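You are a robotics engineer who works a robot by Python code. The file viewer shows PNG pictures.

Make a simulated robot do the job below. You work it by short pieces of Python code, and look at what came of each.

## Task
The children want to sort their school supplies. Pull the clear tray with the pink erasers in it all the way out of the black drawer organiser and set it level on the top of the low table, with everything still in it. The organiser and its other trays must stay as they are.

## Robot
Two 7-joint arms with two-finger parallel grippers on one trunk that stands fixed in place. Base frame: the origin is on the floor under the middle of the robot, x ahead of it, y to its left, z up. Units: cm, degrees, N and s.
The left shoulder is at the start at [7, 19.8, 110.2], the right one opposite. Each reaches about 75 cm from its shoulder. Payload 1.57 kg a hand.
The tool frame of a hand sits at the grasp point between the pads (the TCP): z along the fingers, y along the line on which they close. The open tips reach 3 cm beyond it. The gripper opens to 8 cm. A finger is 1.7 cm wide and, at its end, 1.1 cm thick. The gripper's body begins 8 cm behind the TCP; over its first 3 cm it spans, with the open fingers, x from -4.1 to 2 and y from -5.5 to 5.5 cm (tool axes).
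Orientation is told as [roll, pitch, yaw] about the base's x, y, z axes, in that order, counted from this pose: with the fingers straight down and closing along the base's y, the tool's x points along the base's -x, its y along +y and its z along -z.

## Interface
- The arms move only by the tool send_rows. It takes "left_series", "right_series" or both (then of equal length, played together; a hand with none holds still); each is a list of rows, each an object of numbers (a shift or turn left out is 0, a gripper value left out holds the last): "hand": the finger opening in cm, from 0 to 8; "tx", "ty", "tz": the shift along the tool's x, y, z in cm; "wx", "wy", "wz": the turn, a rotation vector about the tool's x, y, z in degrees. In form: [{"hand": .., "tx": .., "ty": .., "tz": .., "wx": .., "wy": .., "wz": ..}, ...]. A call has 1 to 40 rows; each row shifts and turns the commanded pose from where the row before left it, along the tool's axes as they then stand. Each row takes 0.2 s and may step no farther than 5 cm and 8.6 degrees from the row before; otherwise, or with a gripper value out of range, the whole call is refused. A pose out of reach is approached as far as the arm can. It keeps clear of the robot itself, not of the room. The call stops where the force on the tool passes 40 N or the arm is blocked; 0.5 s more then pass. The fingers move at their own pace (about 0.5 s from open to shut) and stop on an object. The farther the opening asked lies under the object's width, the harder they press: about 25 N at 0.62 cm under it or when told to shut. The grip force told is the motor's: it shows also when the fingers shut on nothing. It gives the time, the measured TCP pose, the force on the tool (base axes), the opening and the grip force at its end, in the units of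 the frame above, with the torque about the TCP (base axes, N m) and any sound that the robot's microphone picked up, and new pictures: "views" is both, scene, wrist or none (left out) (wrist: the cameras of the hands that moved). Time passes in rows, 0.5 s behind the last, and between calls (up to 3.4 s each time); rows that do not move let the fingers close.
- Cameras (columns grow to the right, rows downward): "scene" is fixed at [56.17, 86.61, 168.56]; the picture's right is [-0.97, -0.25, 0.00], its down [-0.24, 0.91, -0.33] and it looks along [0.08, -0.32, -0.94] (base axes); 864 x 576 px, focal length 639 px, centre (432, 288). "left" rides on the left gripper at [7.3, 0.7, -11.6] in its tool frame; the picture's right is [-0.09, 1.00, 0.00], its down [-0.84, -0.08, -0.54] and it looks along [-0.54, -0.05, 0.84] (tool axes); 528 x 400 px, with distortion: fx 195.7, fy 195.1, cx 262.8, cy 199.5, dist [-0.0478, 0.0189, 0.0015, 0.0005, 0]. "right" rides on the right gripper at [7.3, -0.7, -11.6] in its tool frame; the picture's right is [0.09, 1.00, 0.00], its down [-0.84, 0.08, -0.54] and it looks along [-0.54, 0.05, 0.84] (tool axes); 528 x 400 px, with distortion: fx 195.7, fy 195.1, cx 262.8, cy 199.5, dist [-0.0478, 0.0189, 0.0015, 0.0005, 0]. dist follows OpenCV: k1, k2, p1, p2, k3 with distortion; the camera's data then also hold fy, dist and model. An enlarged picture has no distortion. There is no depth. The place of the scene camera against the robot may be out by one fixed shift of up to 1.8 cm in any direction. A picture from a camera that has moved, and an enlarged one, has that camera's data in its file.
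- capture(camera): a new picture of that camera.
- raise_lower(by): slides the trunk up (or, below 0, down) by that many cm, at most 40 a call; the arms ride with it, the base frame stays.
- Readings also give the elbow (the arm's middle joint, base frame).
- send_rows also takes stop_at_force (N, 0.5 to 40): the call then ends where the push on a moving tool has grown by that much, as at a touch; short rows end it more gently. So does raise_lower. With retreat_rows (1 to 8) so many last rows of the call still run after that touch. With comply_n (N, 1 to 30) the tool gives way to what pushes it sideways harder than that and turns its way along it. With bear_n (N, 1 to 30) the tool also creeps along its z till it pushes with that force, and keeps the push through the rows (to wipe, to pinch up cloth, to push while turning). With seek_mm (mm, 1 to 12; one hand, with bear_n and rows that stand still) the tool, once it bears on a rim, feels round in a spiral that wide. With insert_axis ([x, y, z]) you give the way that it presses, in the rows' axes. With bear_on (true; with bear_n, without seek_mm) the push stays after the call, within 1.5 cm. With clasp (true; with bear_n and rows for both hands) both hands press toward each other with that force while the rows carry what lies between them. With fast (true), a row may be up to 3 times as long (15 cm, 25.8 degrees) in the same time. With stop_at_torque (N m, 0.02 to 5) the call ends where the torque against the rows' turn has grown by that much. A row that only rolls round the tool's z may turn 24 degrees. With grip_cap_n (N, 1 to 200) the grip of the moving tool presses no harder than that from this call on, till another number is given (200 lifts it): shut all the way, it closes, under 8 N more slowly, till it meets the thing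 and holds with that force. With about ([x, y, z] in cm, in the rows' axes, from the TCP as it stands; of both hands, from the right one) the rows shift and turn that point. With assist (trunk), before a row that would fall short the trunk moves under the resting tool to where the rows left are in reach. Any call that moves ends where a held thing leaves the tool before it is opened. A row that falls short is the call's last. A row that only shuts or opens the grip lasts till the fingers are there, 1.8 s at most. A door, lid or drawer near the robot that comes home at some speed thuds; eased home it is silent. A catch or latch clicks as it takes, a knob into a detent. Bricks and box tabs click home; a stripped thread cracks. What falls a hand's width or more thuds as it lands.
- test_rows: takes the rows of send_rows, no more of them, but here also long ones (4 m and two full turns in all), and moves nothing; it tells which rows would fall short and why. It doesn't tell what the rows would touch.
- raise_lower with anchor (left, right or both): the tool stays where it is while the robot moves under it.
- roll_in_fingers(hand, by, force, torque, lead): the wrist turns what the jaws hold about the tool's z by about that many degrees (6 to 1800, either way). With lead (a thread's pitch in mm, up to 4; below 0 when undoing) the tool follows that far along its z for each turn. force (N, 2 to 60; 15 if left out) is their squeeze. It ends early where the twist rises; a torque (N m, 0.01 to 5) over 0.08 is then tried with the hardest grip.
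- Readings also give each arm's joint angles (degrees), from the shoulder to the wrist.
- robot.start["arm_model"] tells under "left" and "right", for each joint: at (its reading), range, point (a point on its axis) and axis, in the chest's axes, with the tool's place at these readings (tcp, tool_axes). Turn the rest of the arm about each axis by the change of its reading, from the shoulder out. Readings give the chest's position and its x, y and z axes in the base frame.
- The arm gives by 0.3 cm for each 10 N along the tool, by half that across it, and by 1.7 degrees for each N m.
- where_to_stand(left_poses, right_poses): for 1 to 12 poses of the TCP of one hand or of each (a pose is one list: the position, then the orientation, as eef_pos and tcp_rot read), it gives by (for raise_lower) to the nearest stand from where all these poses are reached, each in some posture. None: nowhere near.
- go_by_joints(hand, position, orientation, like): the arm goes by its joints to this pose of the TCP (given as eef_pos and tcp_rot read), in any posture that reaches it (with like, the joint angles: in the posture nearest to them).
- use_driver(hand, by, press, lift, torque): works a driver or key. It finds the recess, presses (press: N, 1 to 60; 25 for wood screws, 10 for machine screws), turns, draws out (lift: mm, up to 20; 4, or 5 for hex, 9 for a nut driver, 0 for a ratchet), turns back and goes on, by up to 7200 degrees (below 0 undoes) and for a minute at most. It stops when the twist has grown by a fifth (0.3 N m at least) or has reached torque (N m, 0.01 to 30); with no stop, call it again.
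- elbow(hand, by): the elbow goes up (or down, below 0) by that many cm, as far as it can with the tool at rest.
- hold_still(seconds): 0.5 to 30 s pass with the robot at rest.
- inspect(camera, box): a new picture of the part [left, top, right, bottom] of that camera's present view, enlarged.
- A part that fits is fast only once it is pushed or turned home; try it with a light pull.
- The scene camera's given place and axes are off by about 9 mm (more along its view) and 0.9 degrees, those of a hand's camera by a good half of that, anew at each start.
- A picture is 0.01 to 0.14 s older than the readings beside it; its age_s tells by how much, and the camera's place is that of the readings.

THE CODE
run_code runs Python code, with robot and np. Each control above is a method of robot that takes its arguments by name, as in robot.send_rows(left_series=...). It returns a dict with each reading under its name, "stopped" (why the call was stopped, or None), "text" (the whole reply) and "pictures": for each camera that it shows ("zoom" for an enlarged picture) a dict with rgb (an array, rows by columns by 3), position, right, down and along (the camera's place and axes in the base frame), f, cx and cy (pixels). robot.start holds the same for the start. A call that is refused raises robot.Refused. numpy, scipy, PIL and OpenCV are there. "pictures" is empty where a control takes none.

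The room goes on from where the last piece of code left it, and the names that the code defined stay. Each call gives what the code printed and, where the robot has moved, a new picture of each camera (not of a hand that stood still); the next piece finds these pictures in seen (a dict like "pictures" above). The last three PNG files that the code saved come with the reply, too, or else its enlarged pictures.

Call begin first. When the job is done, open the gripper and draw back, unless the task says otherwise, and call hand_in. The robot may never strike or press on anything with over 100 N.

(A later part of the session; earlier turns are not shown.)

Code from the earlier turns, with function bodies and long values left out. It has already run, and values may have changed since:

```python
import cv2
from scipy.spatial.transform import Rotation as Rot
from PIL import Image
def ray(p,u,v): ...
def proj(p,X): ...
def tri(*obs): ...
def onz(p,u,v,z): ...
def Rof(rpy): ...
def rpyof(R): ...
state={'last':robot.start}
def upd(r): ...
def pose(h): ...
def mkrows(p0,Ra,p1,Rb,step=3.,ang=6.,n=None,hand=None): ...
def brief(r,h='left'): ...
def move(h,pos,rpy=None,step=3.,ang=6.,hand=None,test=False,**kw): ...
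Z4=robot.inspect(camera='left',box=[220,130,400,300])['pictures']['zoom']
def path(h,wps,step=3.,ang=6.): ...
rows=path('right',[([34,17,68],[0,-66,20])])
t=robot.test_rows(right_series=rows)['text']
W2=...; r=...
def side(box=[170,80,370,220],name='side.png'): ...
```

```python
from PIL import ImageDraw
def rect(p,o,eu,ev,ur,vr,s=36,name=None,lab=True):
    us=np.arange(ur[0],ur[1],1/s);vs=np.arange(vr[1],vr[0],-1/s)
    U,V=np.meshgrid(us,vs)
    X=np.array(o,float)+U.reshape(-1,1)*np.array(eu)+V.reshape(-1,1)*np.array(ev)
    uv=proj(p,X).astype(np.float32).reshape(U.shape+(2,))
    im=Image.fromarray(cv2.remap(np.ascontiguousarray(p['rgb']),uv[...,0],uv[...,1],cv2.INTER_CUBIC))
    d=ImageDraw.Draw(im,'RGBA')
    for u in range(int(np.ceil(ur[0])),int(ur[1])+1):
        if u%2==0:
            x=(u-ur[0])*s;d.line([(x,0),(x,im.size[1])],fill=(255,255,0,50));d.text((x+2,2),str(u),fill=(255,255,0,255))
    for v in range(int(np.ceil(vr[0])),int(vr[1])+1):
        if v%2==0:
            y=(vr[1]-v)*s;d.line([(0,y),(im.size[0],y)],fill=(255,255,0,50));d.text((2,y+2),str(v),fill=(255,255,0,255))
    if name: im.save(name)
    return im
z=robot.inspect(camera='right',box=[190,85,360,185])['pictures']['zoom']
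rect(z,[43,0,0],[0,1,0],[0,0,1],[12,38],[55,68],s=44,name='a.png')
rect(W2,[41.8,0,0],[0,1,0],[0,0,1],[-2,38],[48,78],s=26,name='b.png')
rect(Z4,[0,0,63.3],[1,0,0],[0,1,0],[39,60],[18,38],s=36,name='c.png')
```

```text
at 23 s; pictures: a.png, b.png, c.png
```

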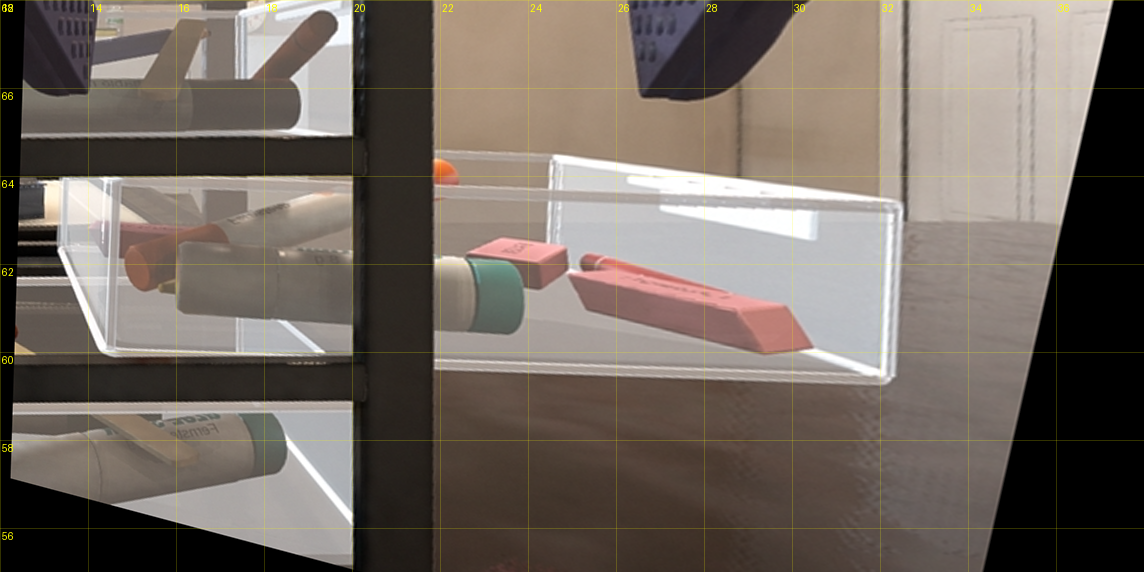

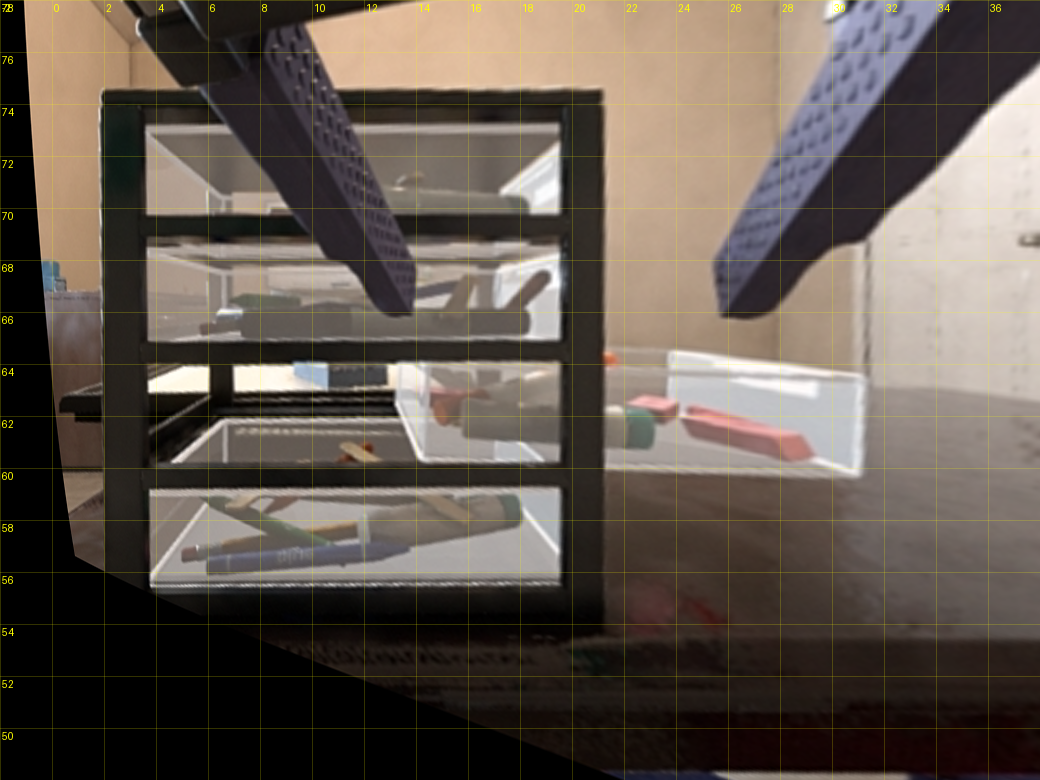

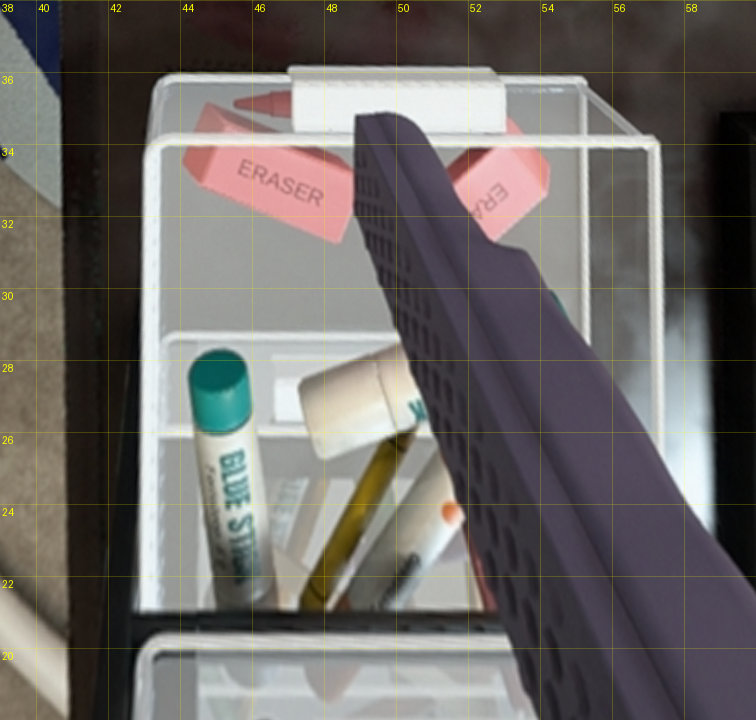

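```python
rows=path('left',[([43,29.4,68.5],[0,-10,-90.7]),([43,28.4,63.3],[0,-10,-90.7]),([43,42,63.5],[0,-10,-90.7]),([48,46,57],[0,-10,-90.7])])
print(robot.test_rows(left_series=rows)['text'])
r=move('left',[43,32,70],[0,-10,-90.7],hand=3.0,step=2)
r=move('left',[43,29.5,68.5],[0,-10,-90.7],step=1)
Z5=robot.inspect(camera='left',box=[200,130,340,260])['pictures']['zoom']
z=side()
```

```text
every row is in reach
t 24.9 stopped None | left [42.78, 31.93, 69.98] [-0.2, -10.3, -90.8] F [0.2, 0.1, 0.8] T [-0.02, 0.03, 0.01] w 3.06 g 0.0 
   J [62.8, 75.6, -55.1, 107.7, 96.3, -95.2, -59.5] elb [15.12, 43.51, 86.0] chest [-0.96, -1.05, 88.3]
t 26.0 stopped None | left [43.11, 29.6, 68.57] [0.4, -10.0, -90.6] F [0.1, -0.2, 0.3] T [0.0, -0.02, -0.01] w 3.06 g 0.0 
   J [61.3, 74.0, -56.1, 110.8, 94.1, -92.6, -55.6] elb [15.62, 43.3, 85.05] chest [-0.96, -1.06, 88.3]
at 26 s; pictures: scene, left, side.png
```

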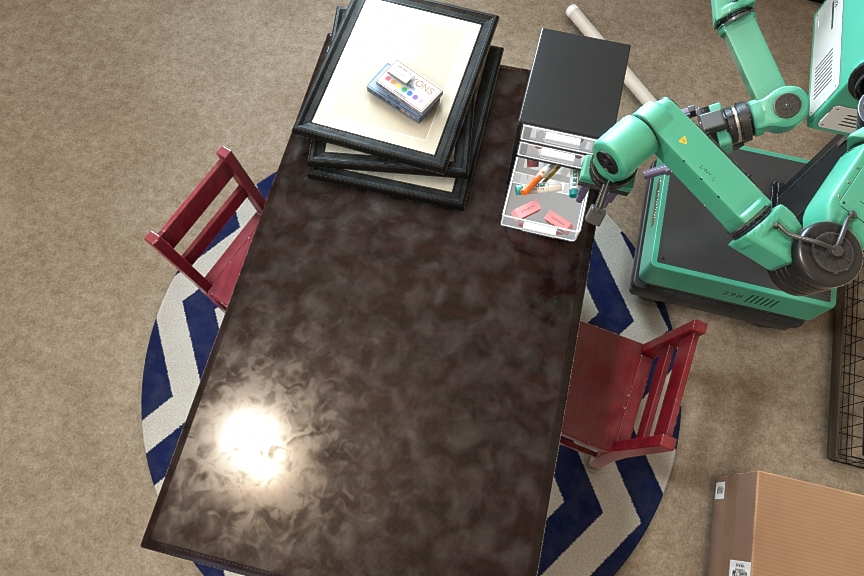

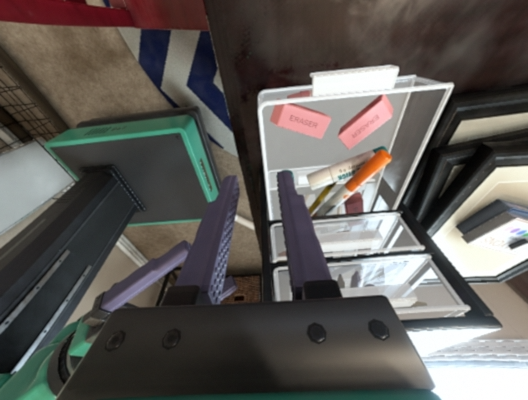

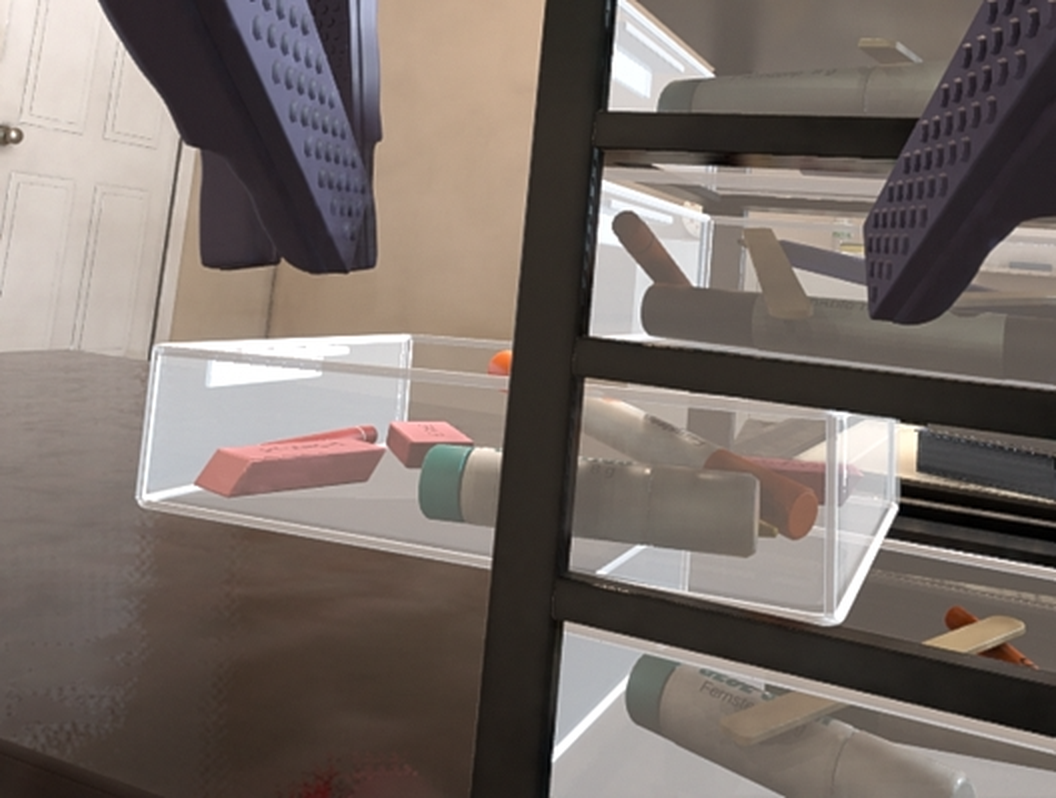

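```python
def overlay(z,pts,name,scale=2):
    im=Image.fromarray(z['rgb']).resize((z['rgb'].shape[1]*scale,z['rgb'].shape[0]*scale),Image.LANCZOS);d=ImageDraw.Draw(im)
    for X,c in pts:
        for u,v in (proj(z,X)+.5)*scale: d.ellipse([u-2,v-2,u+2,v+2],fill=c)
    im.save(name)
def fingerpts(h='left'):
    p,R=pose(h);w=state['last'][h+'_width']/2
    return np.array([p+R@np.array([x,s*w,zz]) for s in(-1,1) for x in(-.85,.85) for zz in (3,2,1,0,-1,-2)])
Z5=robot.inspect(camera='left',box=[200,80,360,230])['pictures']['zoom']
overlay(Z5,[(fingerpts(),'red')],'a.png')
V5=robot.capture(camera='left')['pictures']['left']
Z5b=robot.inspect(camera='left',box=[240,50,470,250])['pictures']['zoom']
rect(Z5b,[0,0,63.4],[1,0,0],[0,1,0],[39,60],[18,38],s=44,name='c.png')
W3=robot.inspect(camera='right',box=[260,110,380,210])['pictures']['zoom']
overlay(W3,[(fingerpts(),'red')],'b.png')
```

```text
at 26 s; pictures: a.png, c.png, b.png
```

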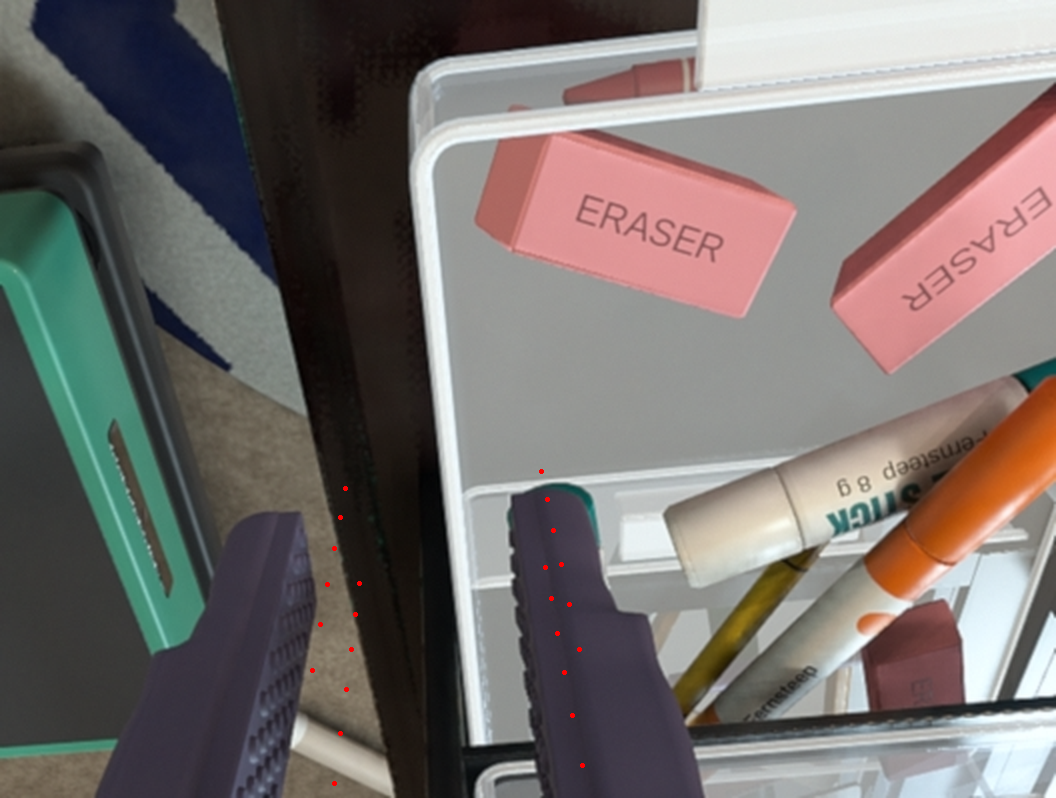

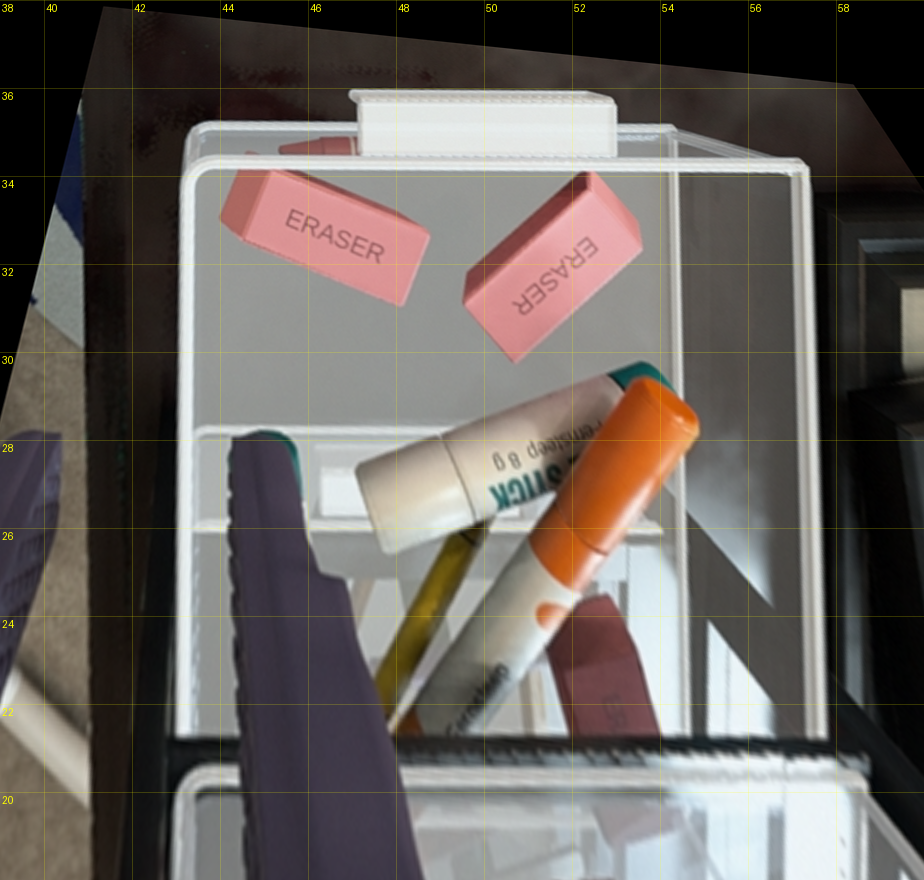

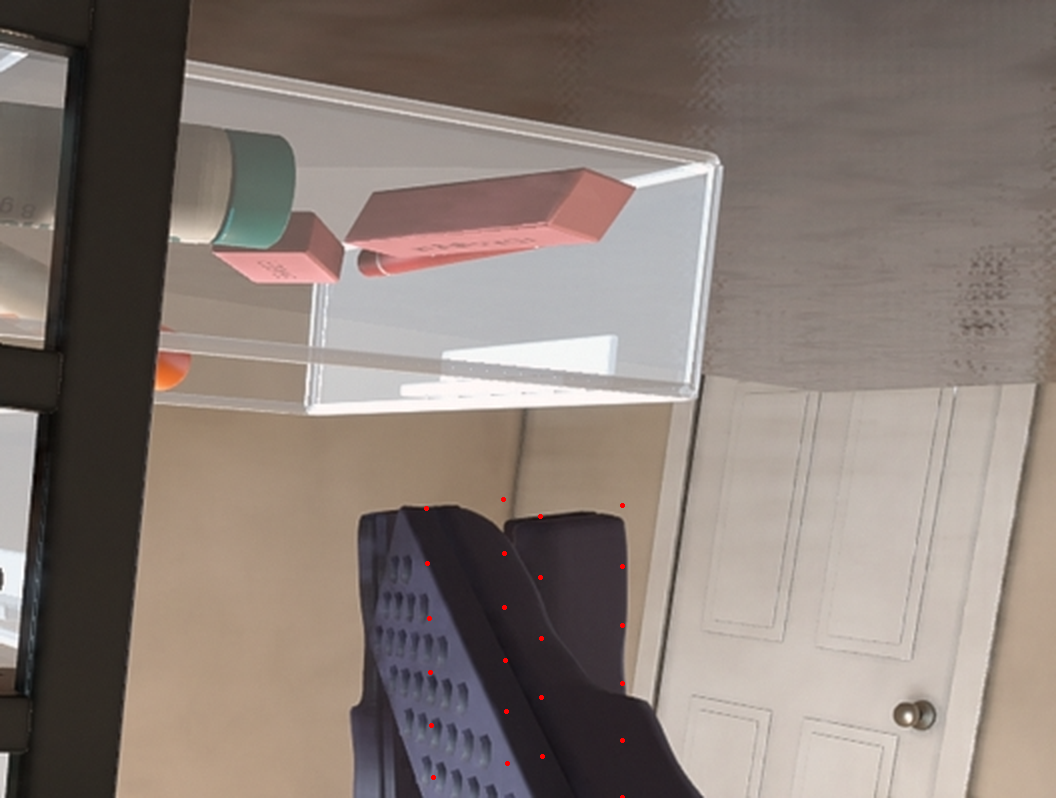

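```python
r=move('left',[43.7,29.2,67.8],[0,-10,-90.6],step=0.6)
r=move('left',[43.7,28.8,65.3],[0,-10,-90.6],step=0.5,stop_at_force=3)
Z6=robot.inspect(camera='left',box=[210,110,310,220])['pictures']['zoom']
overlay(Z6,[(fingerpts(),'red')],'a.png')
z=side()
```

```text
t 26.9 stopped None | left [43.88, 29.12, 67.73] [-0.3, -9.6, -90.7] F [0.3, 0.2, -0.2] T [0.01, -0.02, 0.0] w 3.06 g 0.1 
   J [63.3, 71.6, -59.6, 108.6, 92.8, -92.1, -55.3] elb [16.75, 42.85, 85.07] chest [-1.05, -0.96, 88.48]
t 28.3 stopped None | left [43.66, 28.88, 65.23] [0.0, -10.0, -90.7] F [-0.4, -0.5, 0.5] T [-0.01, -0.03, -0.04] w 3.06 g 0.0 
   J [60.3, 71.9, -60.9, 109.2, 91.1, -88.0, -55.8] elb [16.46, 43.0, 84.66] chest [-1.05, -0.96, 88.48]
at 28 s; pictures: scene, left, a.png, side.png
```

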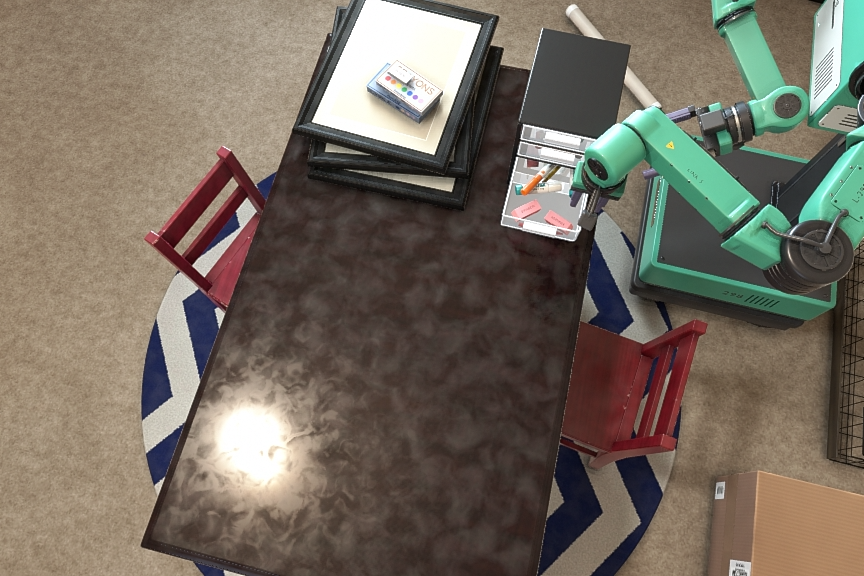

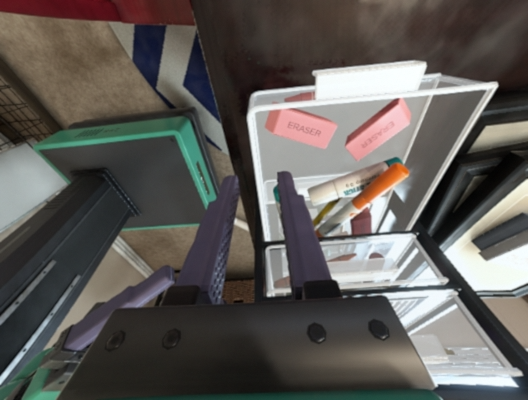

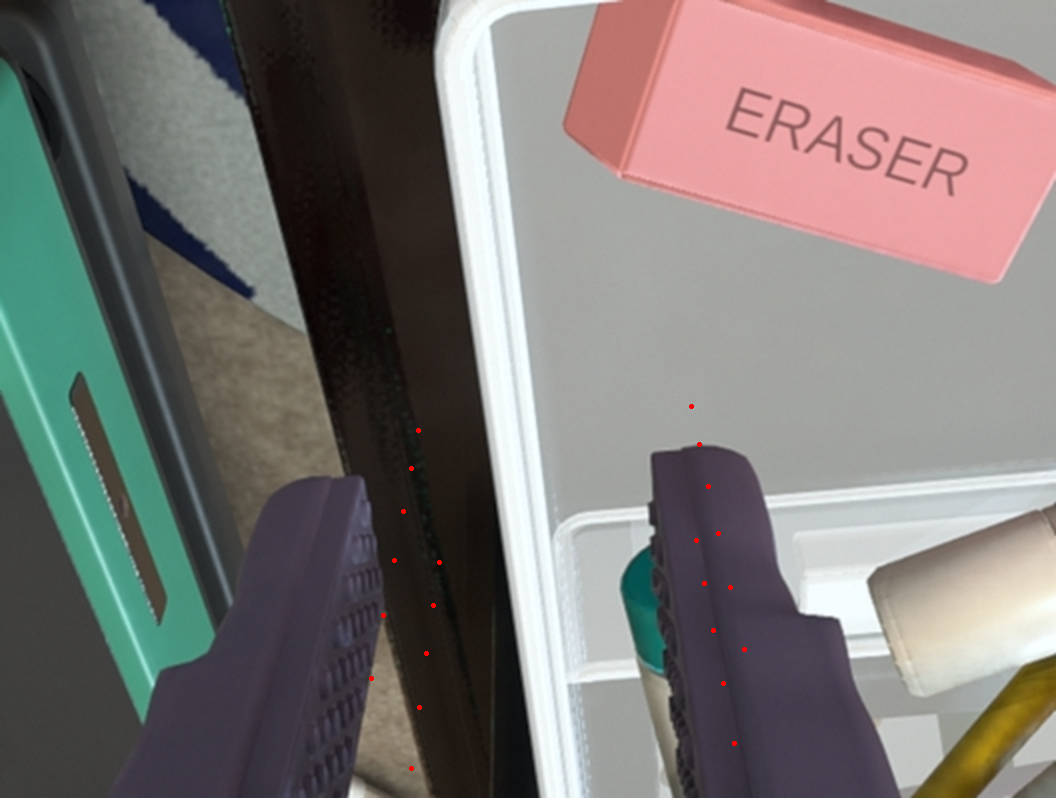

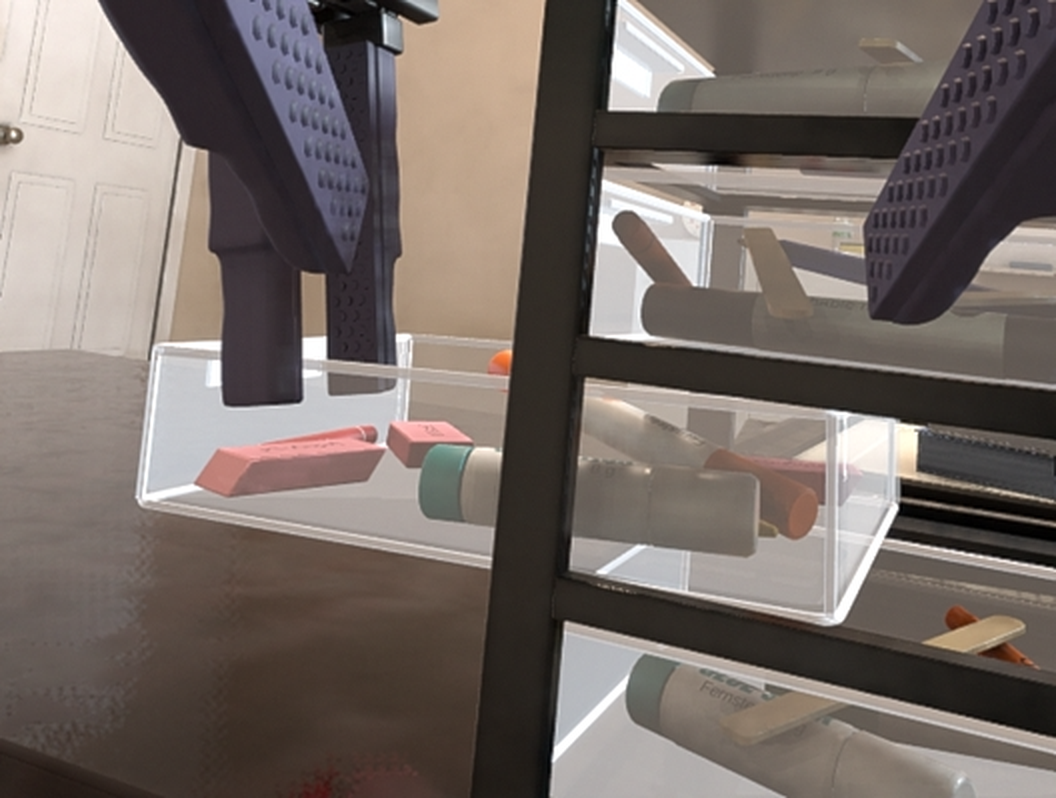

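```python
r=move('left',[43.68,28.0,63.1],[0,-10,-90.5],step=0.5,stop_at_force=3)
r=upd(robot.send_rows(left_series=[{'hand':2.0},{'hand':1.2},{},{}]));brief(r)
Z6=robot.inspect(camera='left',box=[220,130,300,220])['pictures']['zoom']
overlay(Z6,[],'a.png')
z=side()
```

```text
t 29.7 stopped None | left [43.7, 27.91, 63.15] [0.0, -10.0, -90.7] F [1.0, -0.3, 0.2] T [0.03, 0.0, 0.0] w 3.06 g 0.1 
   J [58.1, 70.6, -62.3, 109.3, 88.6, -85.1, -54.8] elb [16.69, 42.59, 83.72] chest [-1.05, -0.97, 88.48]
t 31.1 stopped None | left [43.5, 27.91, 63.09] [0.2, -10.4, -90.7] F [1.1, 0.1, -0.3] T [-0.01, 0.0, 0.03] w 1.25 g 0.1 
   J [57.8, 71.1, -62.3, 109.7, 88.8, -84.4, -54.9] elb [16.37, 42.74, 83.83] chest [-1.06, -0.97, 88.48]
at 31 s; pictures: scene, left, a.png, side.png
```

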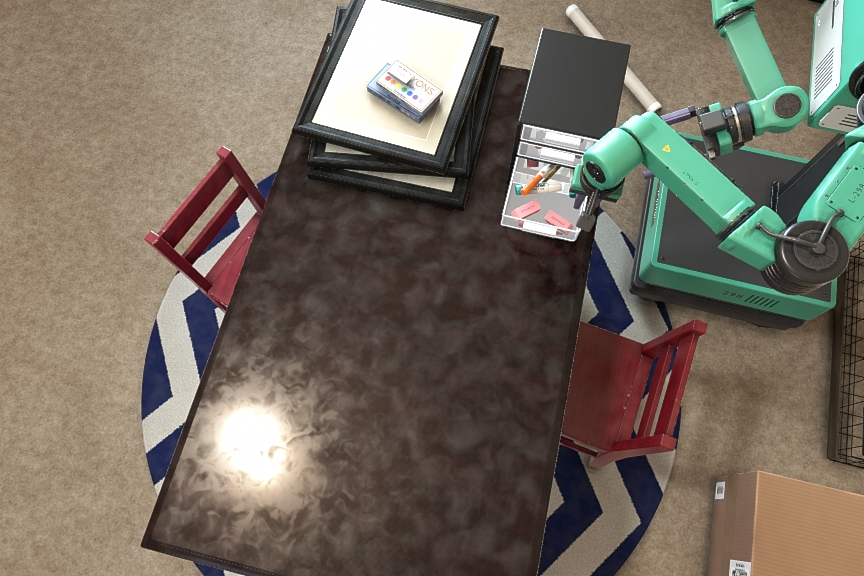

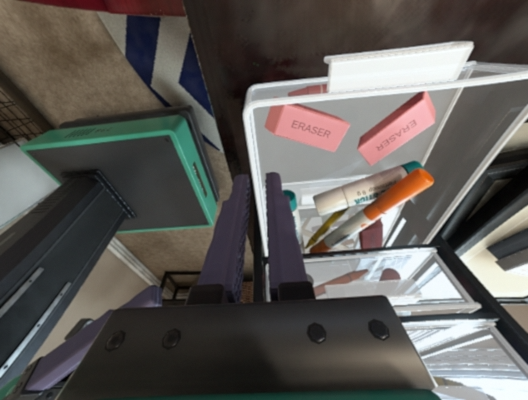

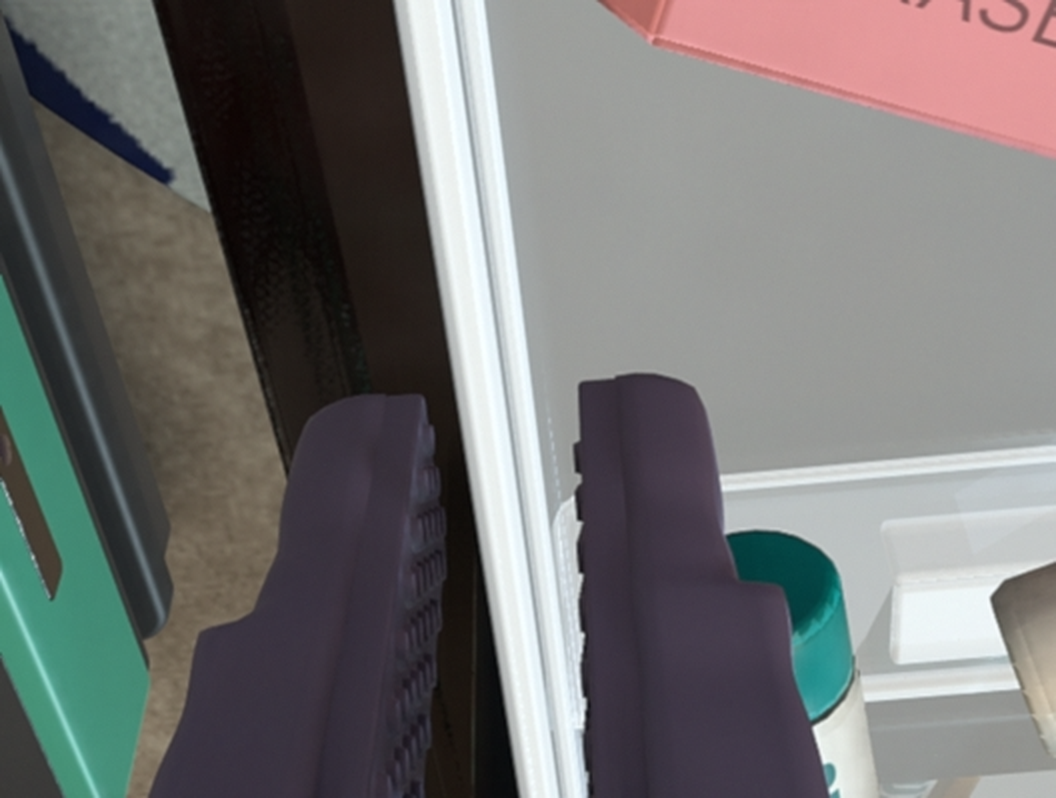

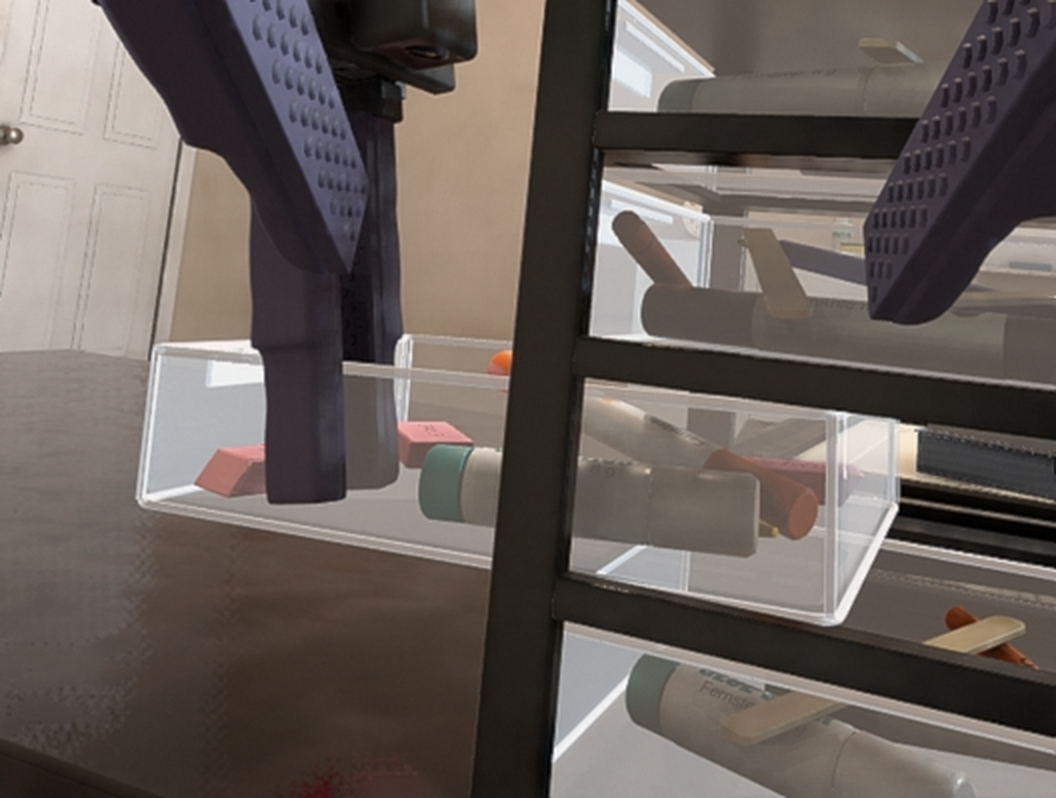

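```python
r=upd(robot.hold_still(seconds=2));brief(r)
F0=np.array(r['left_force']);T0=np.array(r['left_ft_torque'])
r=upd(robot.send_rows(left_series=[{'hand':0.7},{},{'hand':0.0},{},{},{},{}]));brief(r)
r=upd(robot.hold_still(seconds=1.5));brief(r)
z=side()
```

```text
t 33.1 stopped None | left [43.5, 27.9, 63.09] [0.2, -10.4, -90.7] F [-0.7, 0.0, 0.0] T [-0.02, -0.01, -0.02] w 1.25 g 0.1 
   J [57.8, 71.0, -62.3, 109.7, 88.8, -84.4, -54.9] elb [16.37, 42.74, 83.83] chest [-1.06, -0.97, 88.48]
t 35.7 stopped None | left [43.69, 27.84, 63.15] [0.2, -10.3, -90.5] F [1.3, 1.7, 2.8] T [-0.04, 0.15, 0.06] w 0.22 g 24.7 
   J [57.9, 70.8, -62.2, 109.6, 88.8, -84.7, -54.7] elb [16.44, 42.76, 83.78] chest [-1.07, -0.96, 88.49]
t 37.2 stopped None | left [43.67, 27.82, 63.15] [0.1, -10.3, -90.5] F [0.0, -1.1, 2.2] T [-0.02, 0.08, 0.02] w 0.22 g 24.6 
   J [57.9, 70.8, -62.2, 109.5, 88.8, -84.7, -54.6] elb [16.44, 42.76, 83.78] chest [-1.08, -0.99, 88.48]
at 37 s; pictures: scene, left, side.png
```

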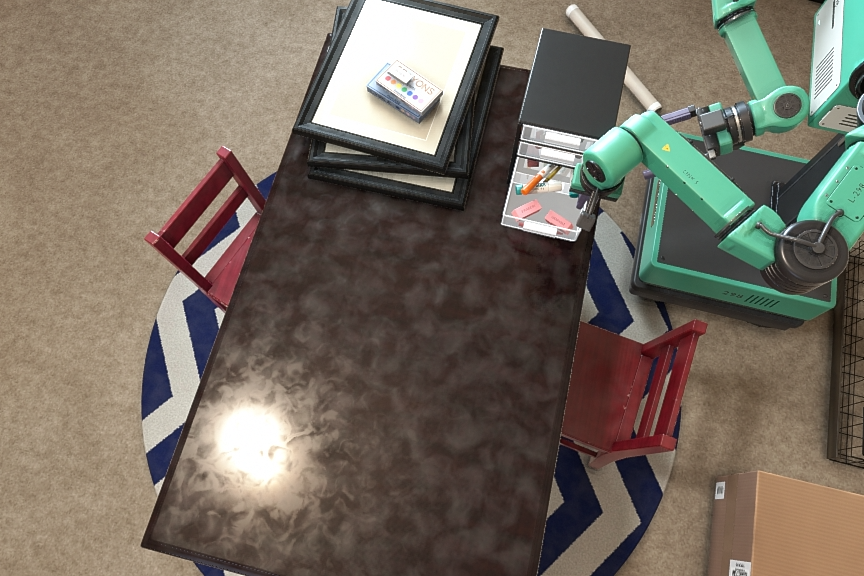

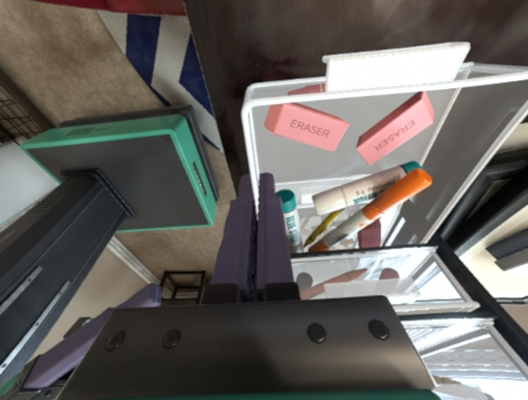

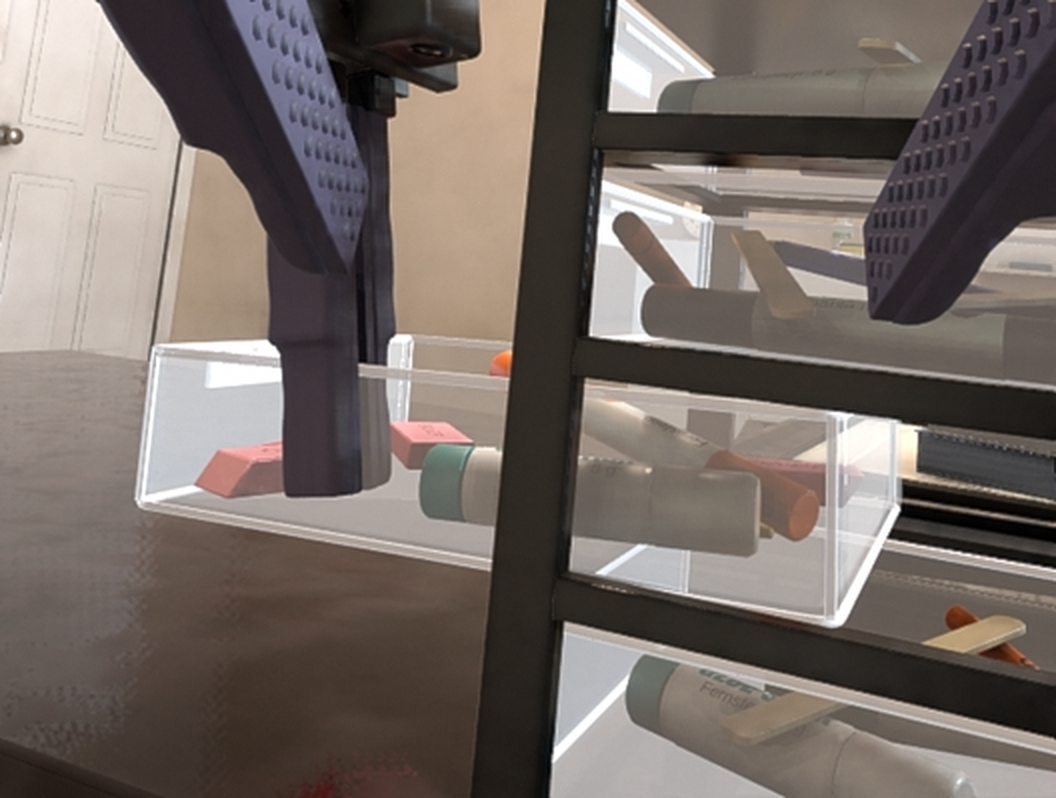

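```python
def rel(h,d,w=(0,0,0),n=1,still=3,**kw):
    p0,Ra=pose(h);Rb=Rot.from_rotvec(np.radians(w)).as_matrix()@Ra
    rows=mkrows(p0,Ra,p0+np.array(d,float),Rb,n=n)+[{}]*still
    r=upd(robot.send_rows(**{h+'_series':rows},**kw));brief(r,h);return r
r=rel('left',[0,-0.08,0.25],[1.6,0,0],n=4,still=5)
r=rel('left',[0.01,1.5,0],n=8,still=4,stop_at_force=5)
z=side()
```

```text
t 41.5 stopped None | left [43.66, 27.59, 63.39] [0.1, -8.5, -90.3] F [0.7, -1.4, -1.9] T [0.07, 0.1, 0.0] w 0.22 g 24.5 
   J [58.3, 70.3, -62.5, 110.5, 87.3, -86.0, -52.9] elb [16.79, 42.26, 83.49] chest [-1.04, -0.96, 88.48]
t 44.1 stopped None | left [43.6, 29.34, 63.39] [0.0, -8.5, -90.3] F [0.7, -0.6, -1.1] T [0.0, 0.11, 0.05] w 0.22 g 25.3 
   J [57.9, 71.8, -62.0, 109.0, 88.1, -85.8, -55.7] elb [16.15, 43.08, 84.08] chest [-1.04, -0.96, 88.48]
at 44 s; pictures: scene, left, side.png
```

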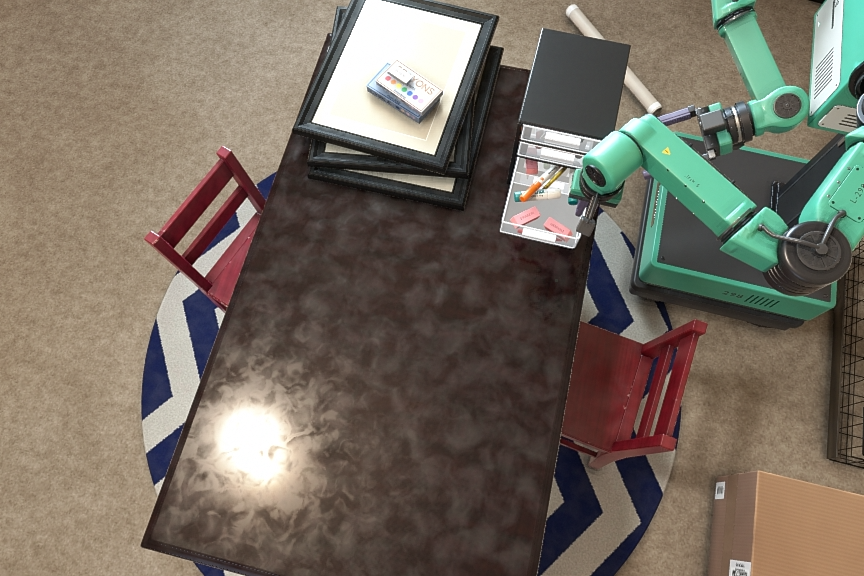

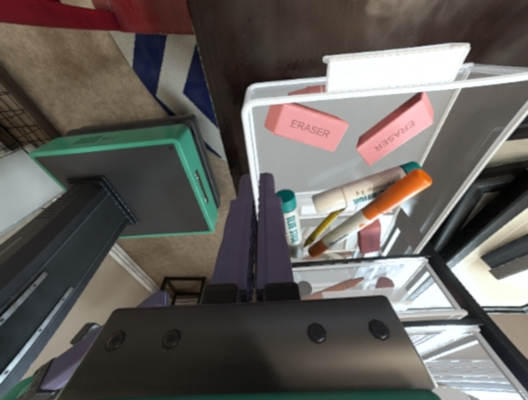

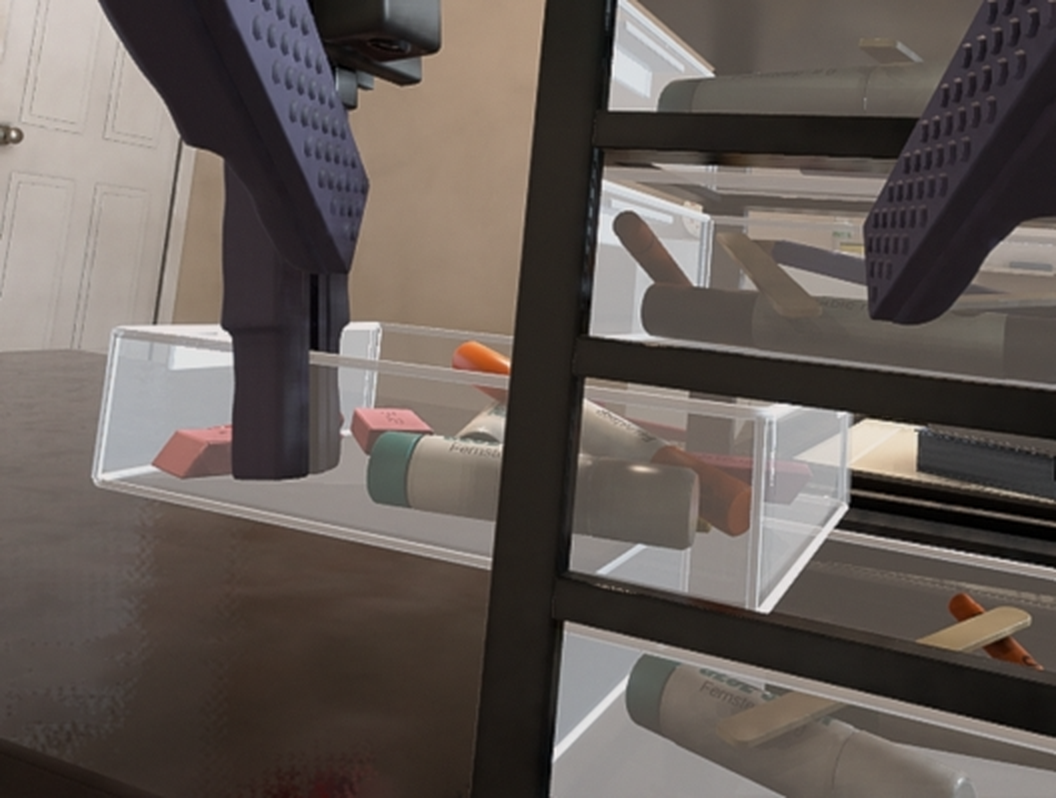

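```python
r=rel('left',[0.03,3.5,0.03],n=16,still=4,stop_at_force=4)
z=side()
```

```text
t 48.3 stopped None | left [43.58, 32.84, 63.21] [0.1, -8.6, -90.3] F [-0.1, 0.2, -1.0] T [-0.01, 0.09, 0.01] w 0.22 g 25.2 
   J [57.4, 73.9, -61.1, 104.6, 89.5, -85.7, -62.1] elb [15.32, 43.32, 84.39] chest [-1.04, -0.95, 88.48]
at 48 s; pictures: scene, left, side.png
```

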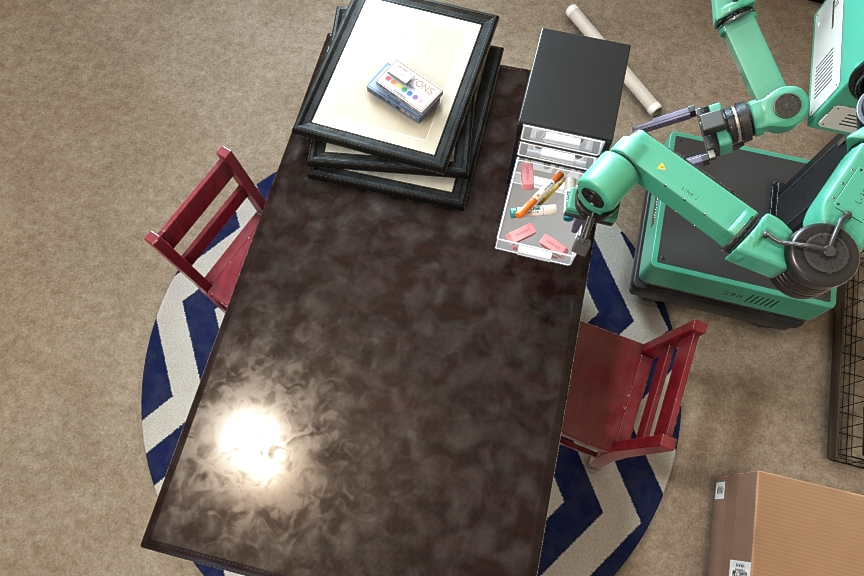

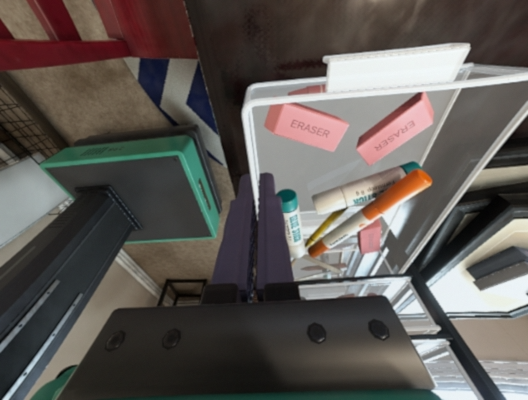

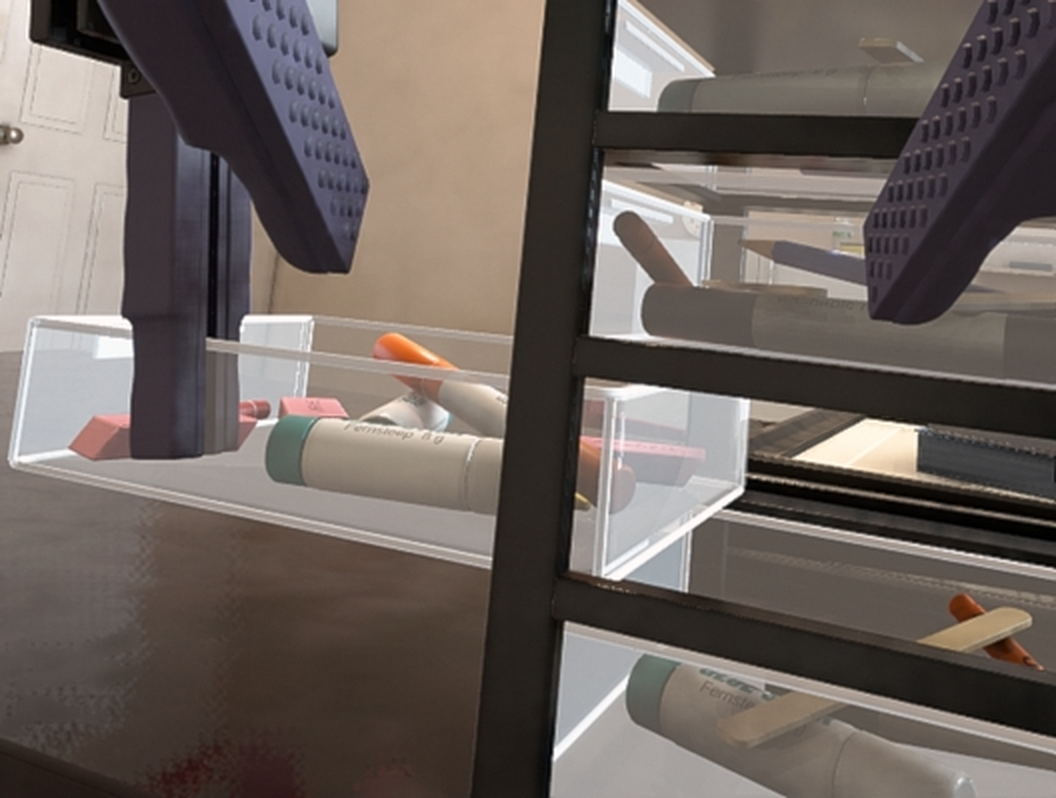

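```python
r=rel('left',[0.03,4.0,0.12],n=20,still=5,stop_at_force=4)
z=side([200,80,400,220])
```

```text
t 54.8 stopped None | left [43.55, 36.81, 63.53] [0.0, -8.5, -90.3] F [-0.5, -0.1, -1.6] T [0.04, 0.15, 0.03] w 0.22 g 25.0 
   J [57.2, 75.4, -60.1, 98.7, 90.9, -86.5, -69.3] elb [15.0, 43.27, 84.95] chest [-1.04, -0.94, 88.48]
at 55 s; pictures: scene, left, side.png
```

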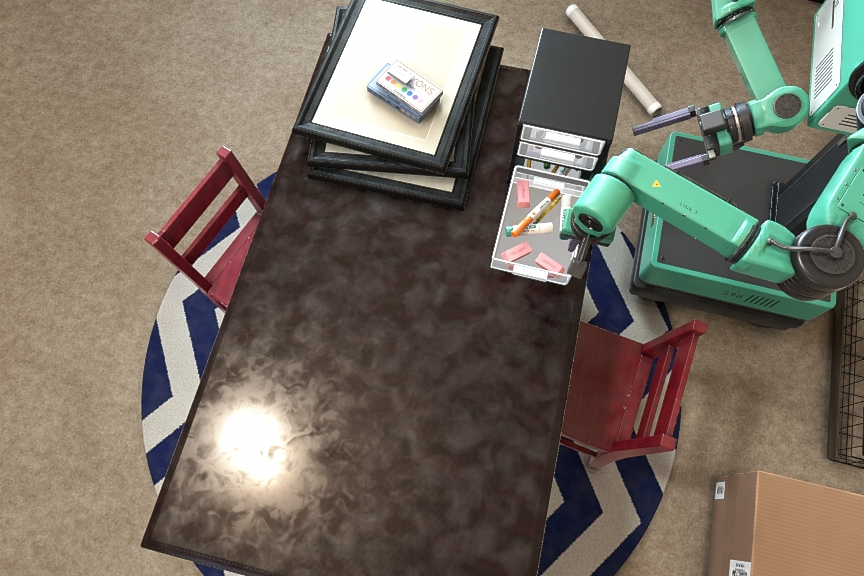

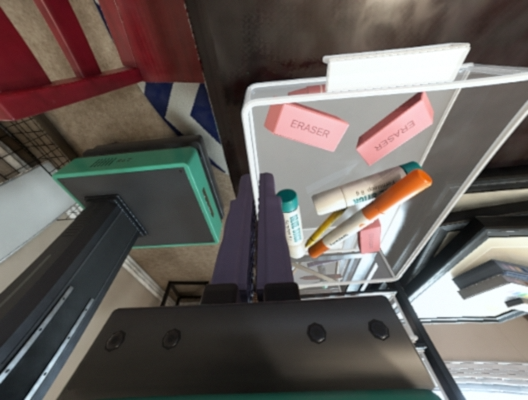

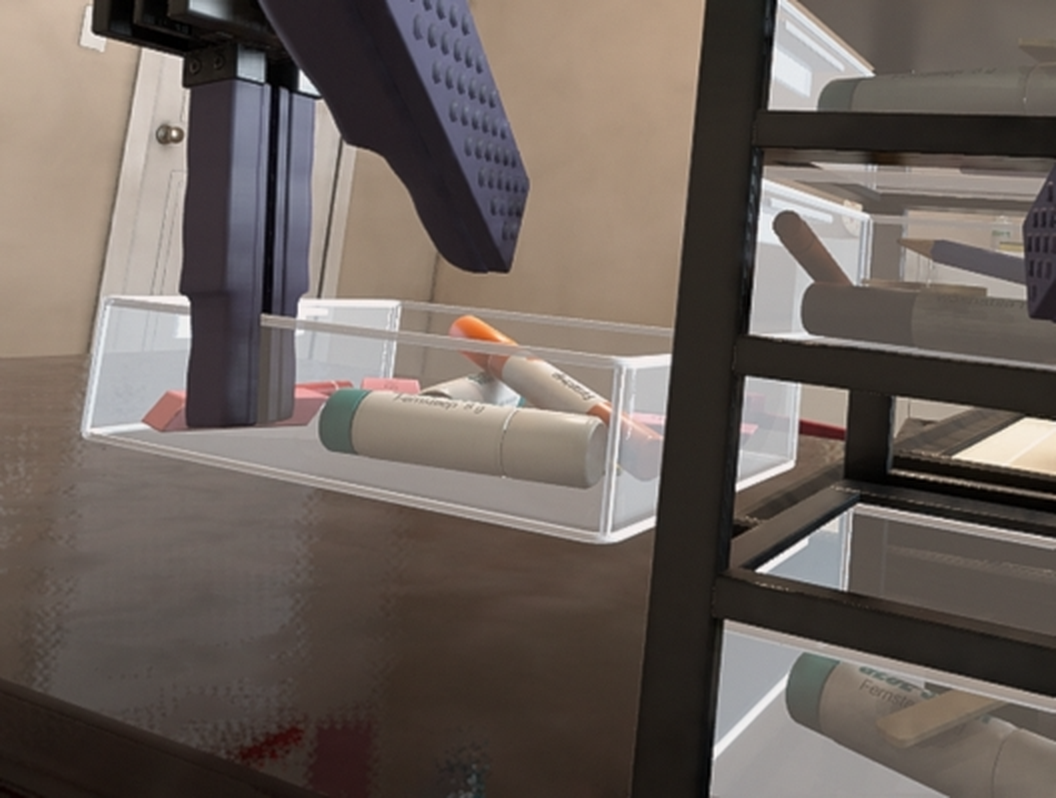

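```python
p0,Ra=pose('left');rp=rpyof(Ra)
rows=path('left',[([43.6,41,63.5],rp),([47,46,63],rp),([47,46,56.5],rp),([47,46,68],rp)])
t=robot.test_rows(left_series=rows)['text'];print(t)
if 'every' in t:
    r=rel('left',[0,4,0],n=8,still=0,stop_at_force=5)
    r=rel('left',[3.5,5,-1],n=14,still=0,stop_at_force=5)
    r=rel('left',[0,0,-3.0],n=10,still=5,stop_at_force=3)
    z=side([250,70,450,210])
```

```text
every row is in reach
t 56.7 stopped None | left [43.66, 40.84, 63.39] [0.0, -8.6, -90.3] F [0.3, 0.5, -0.8] T [0.07, 0.14, 0.01] w 0.22 g 24.8 
   J [57.2, 75.5, -59.2, 91.0, 91.4, -87.5, -77.0] elb [14.95, 43.24, 84.77] chest [-1.04, -0.92, 88.48]
t 60.0 stopped None | left [47.33, 45.82, 62.42] [0.2, -8.5, -90.5] F [0.4, -0.3, -0.6] T [0.02, 0.13, 0.01] w 0.22 g 25.3 
   J [62.6, 62.6, -59.1, 64.9, 85.4, -90.9, -91.3] elb [19.73, 41.21, 83.29] chest [-1.02, -0.93, 88.48]
t 63.2 stopped None | left [47.35, 45.84, 59.38] [0.2, -8.5, -90.5] F [0.7, 0.6, -1.6] T [0.05, 0.11, 0.01] w 0.22 g 25.0 
   J [59.9, 60.5, -59.7, 61.9, 84.8, -87.2, -92.9] elb [20.03, 40.19, 82.15] chest [-1.02, -0.92, 88.48]
at 63 s; pictures: scene, left, side.png
```

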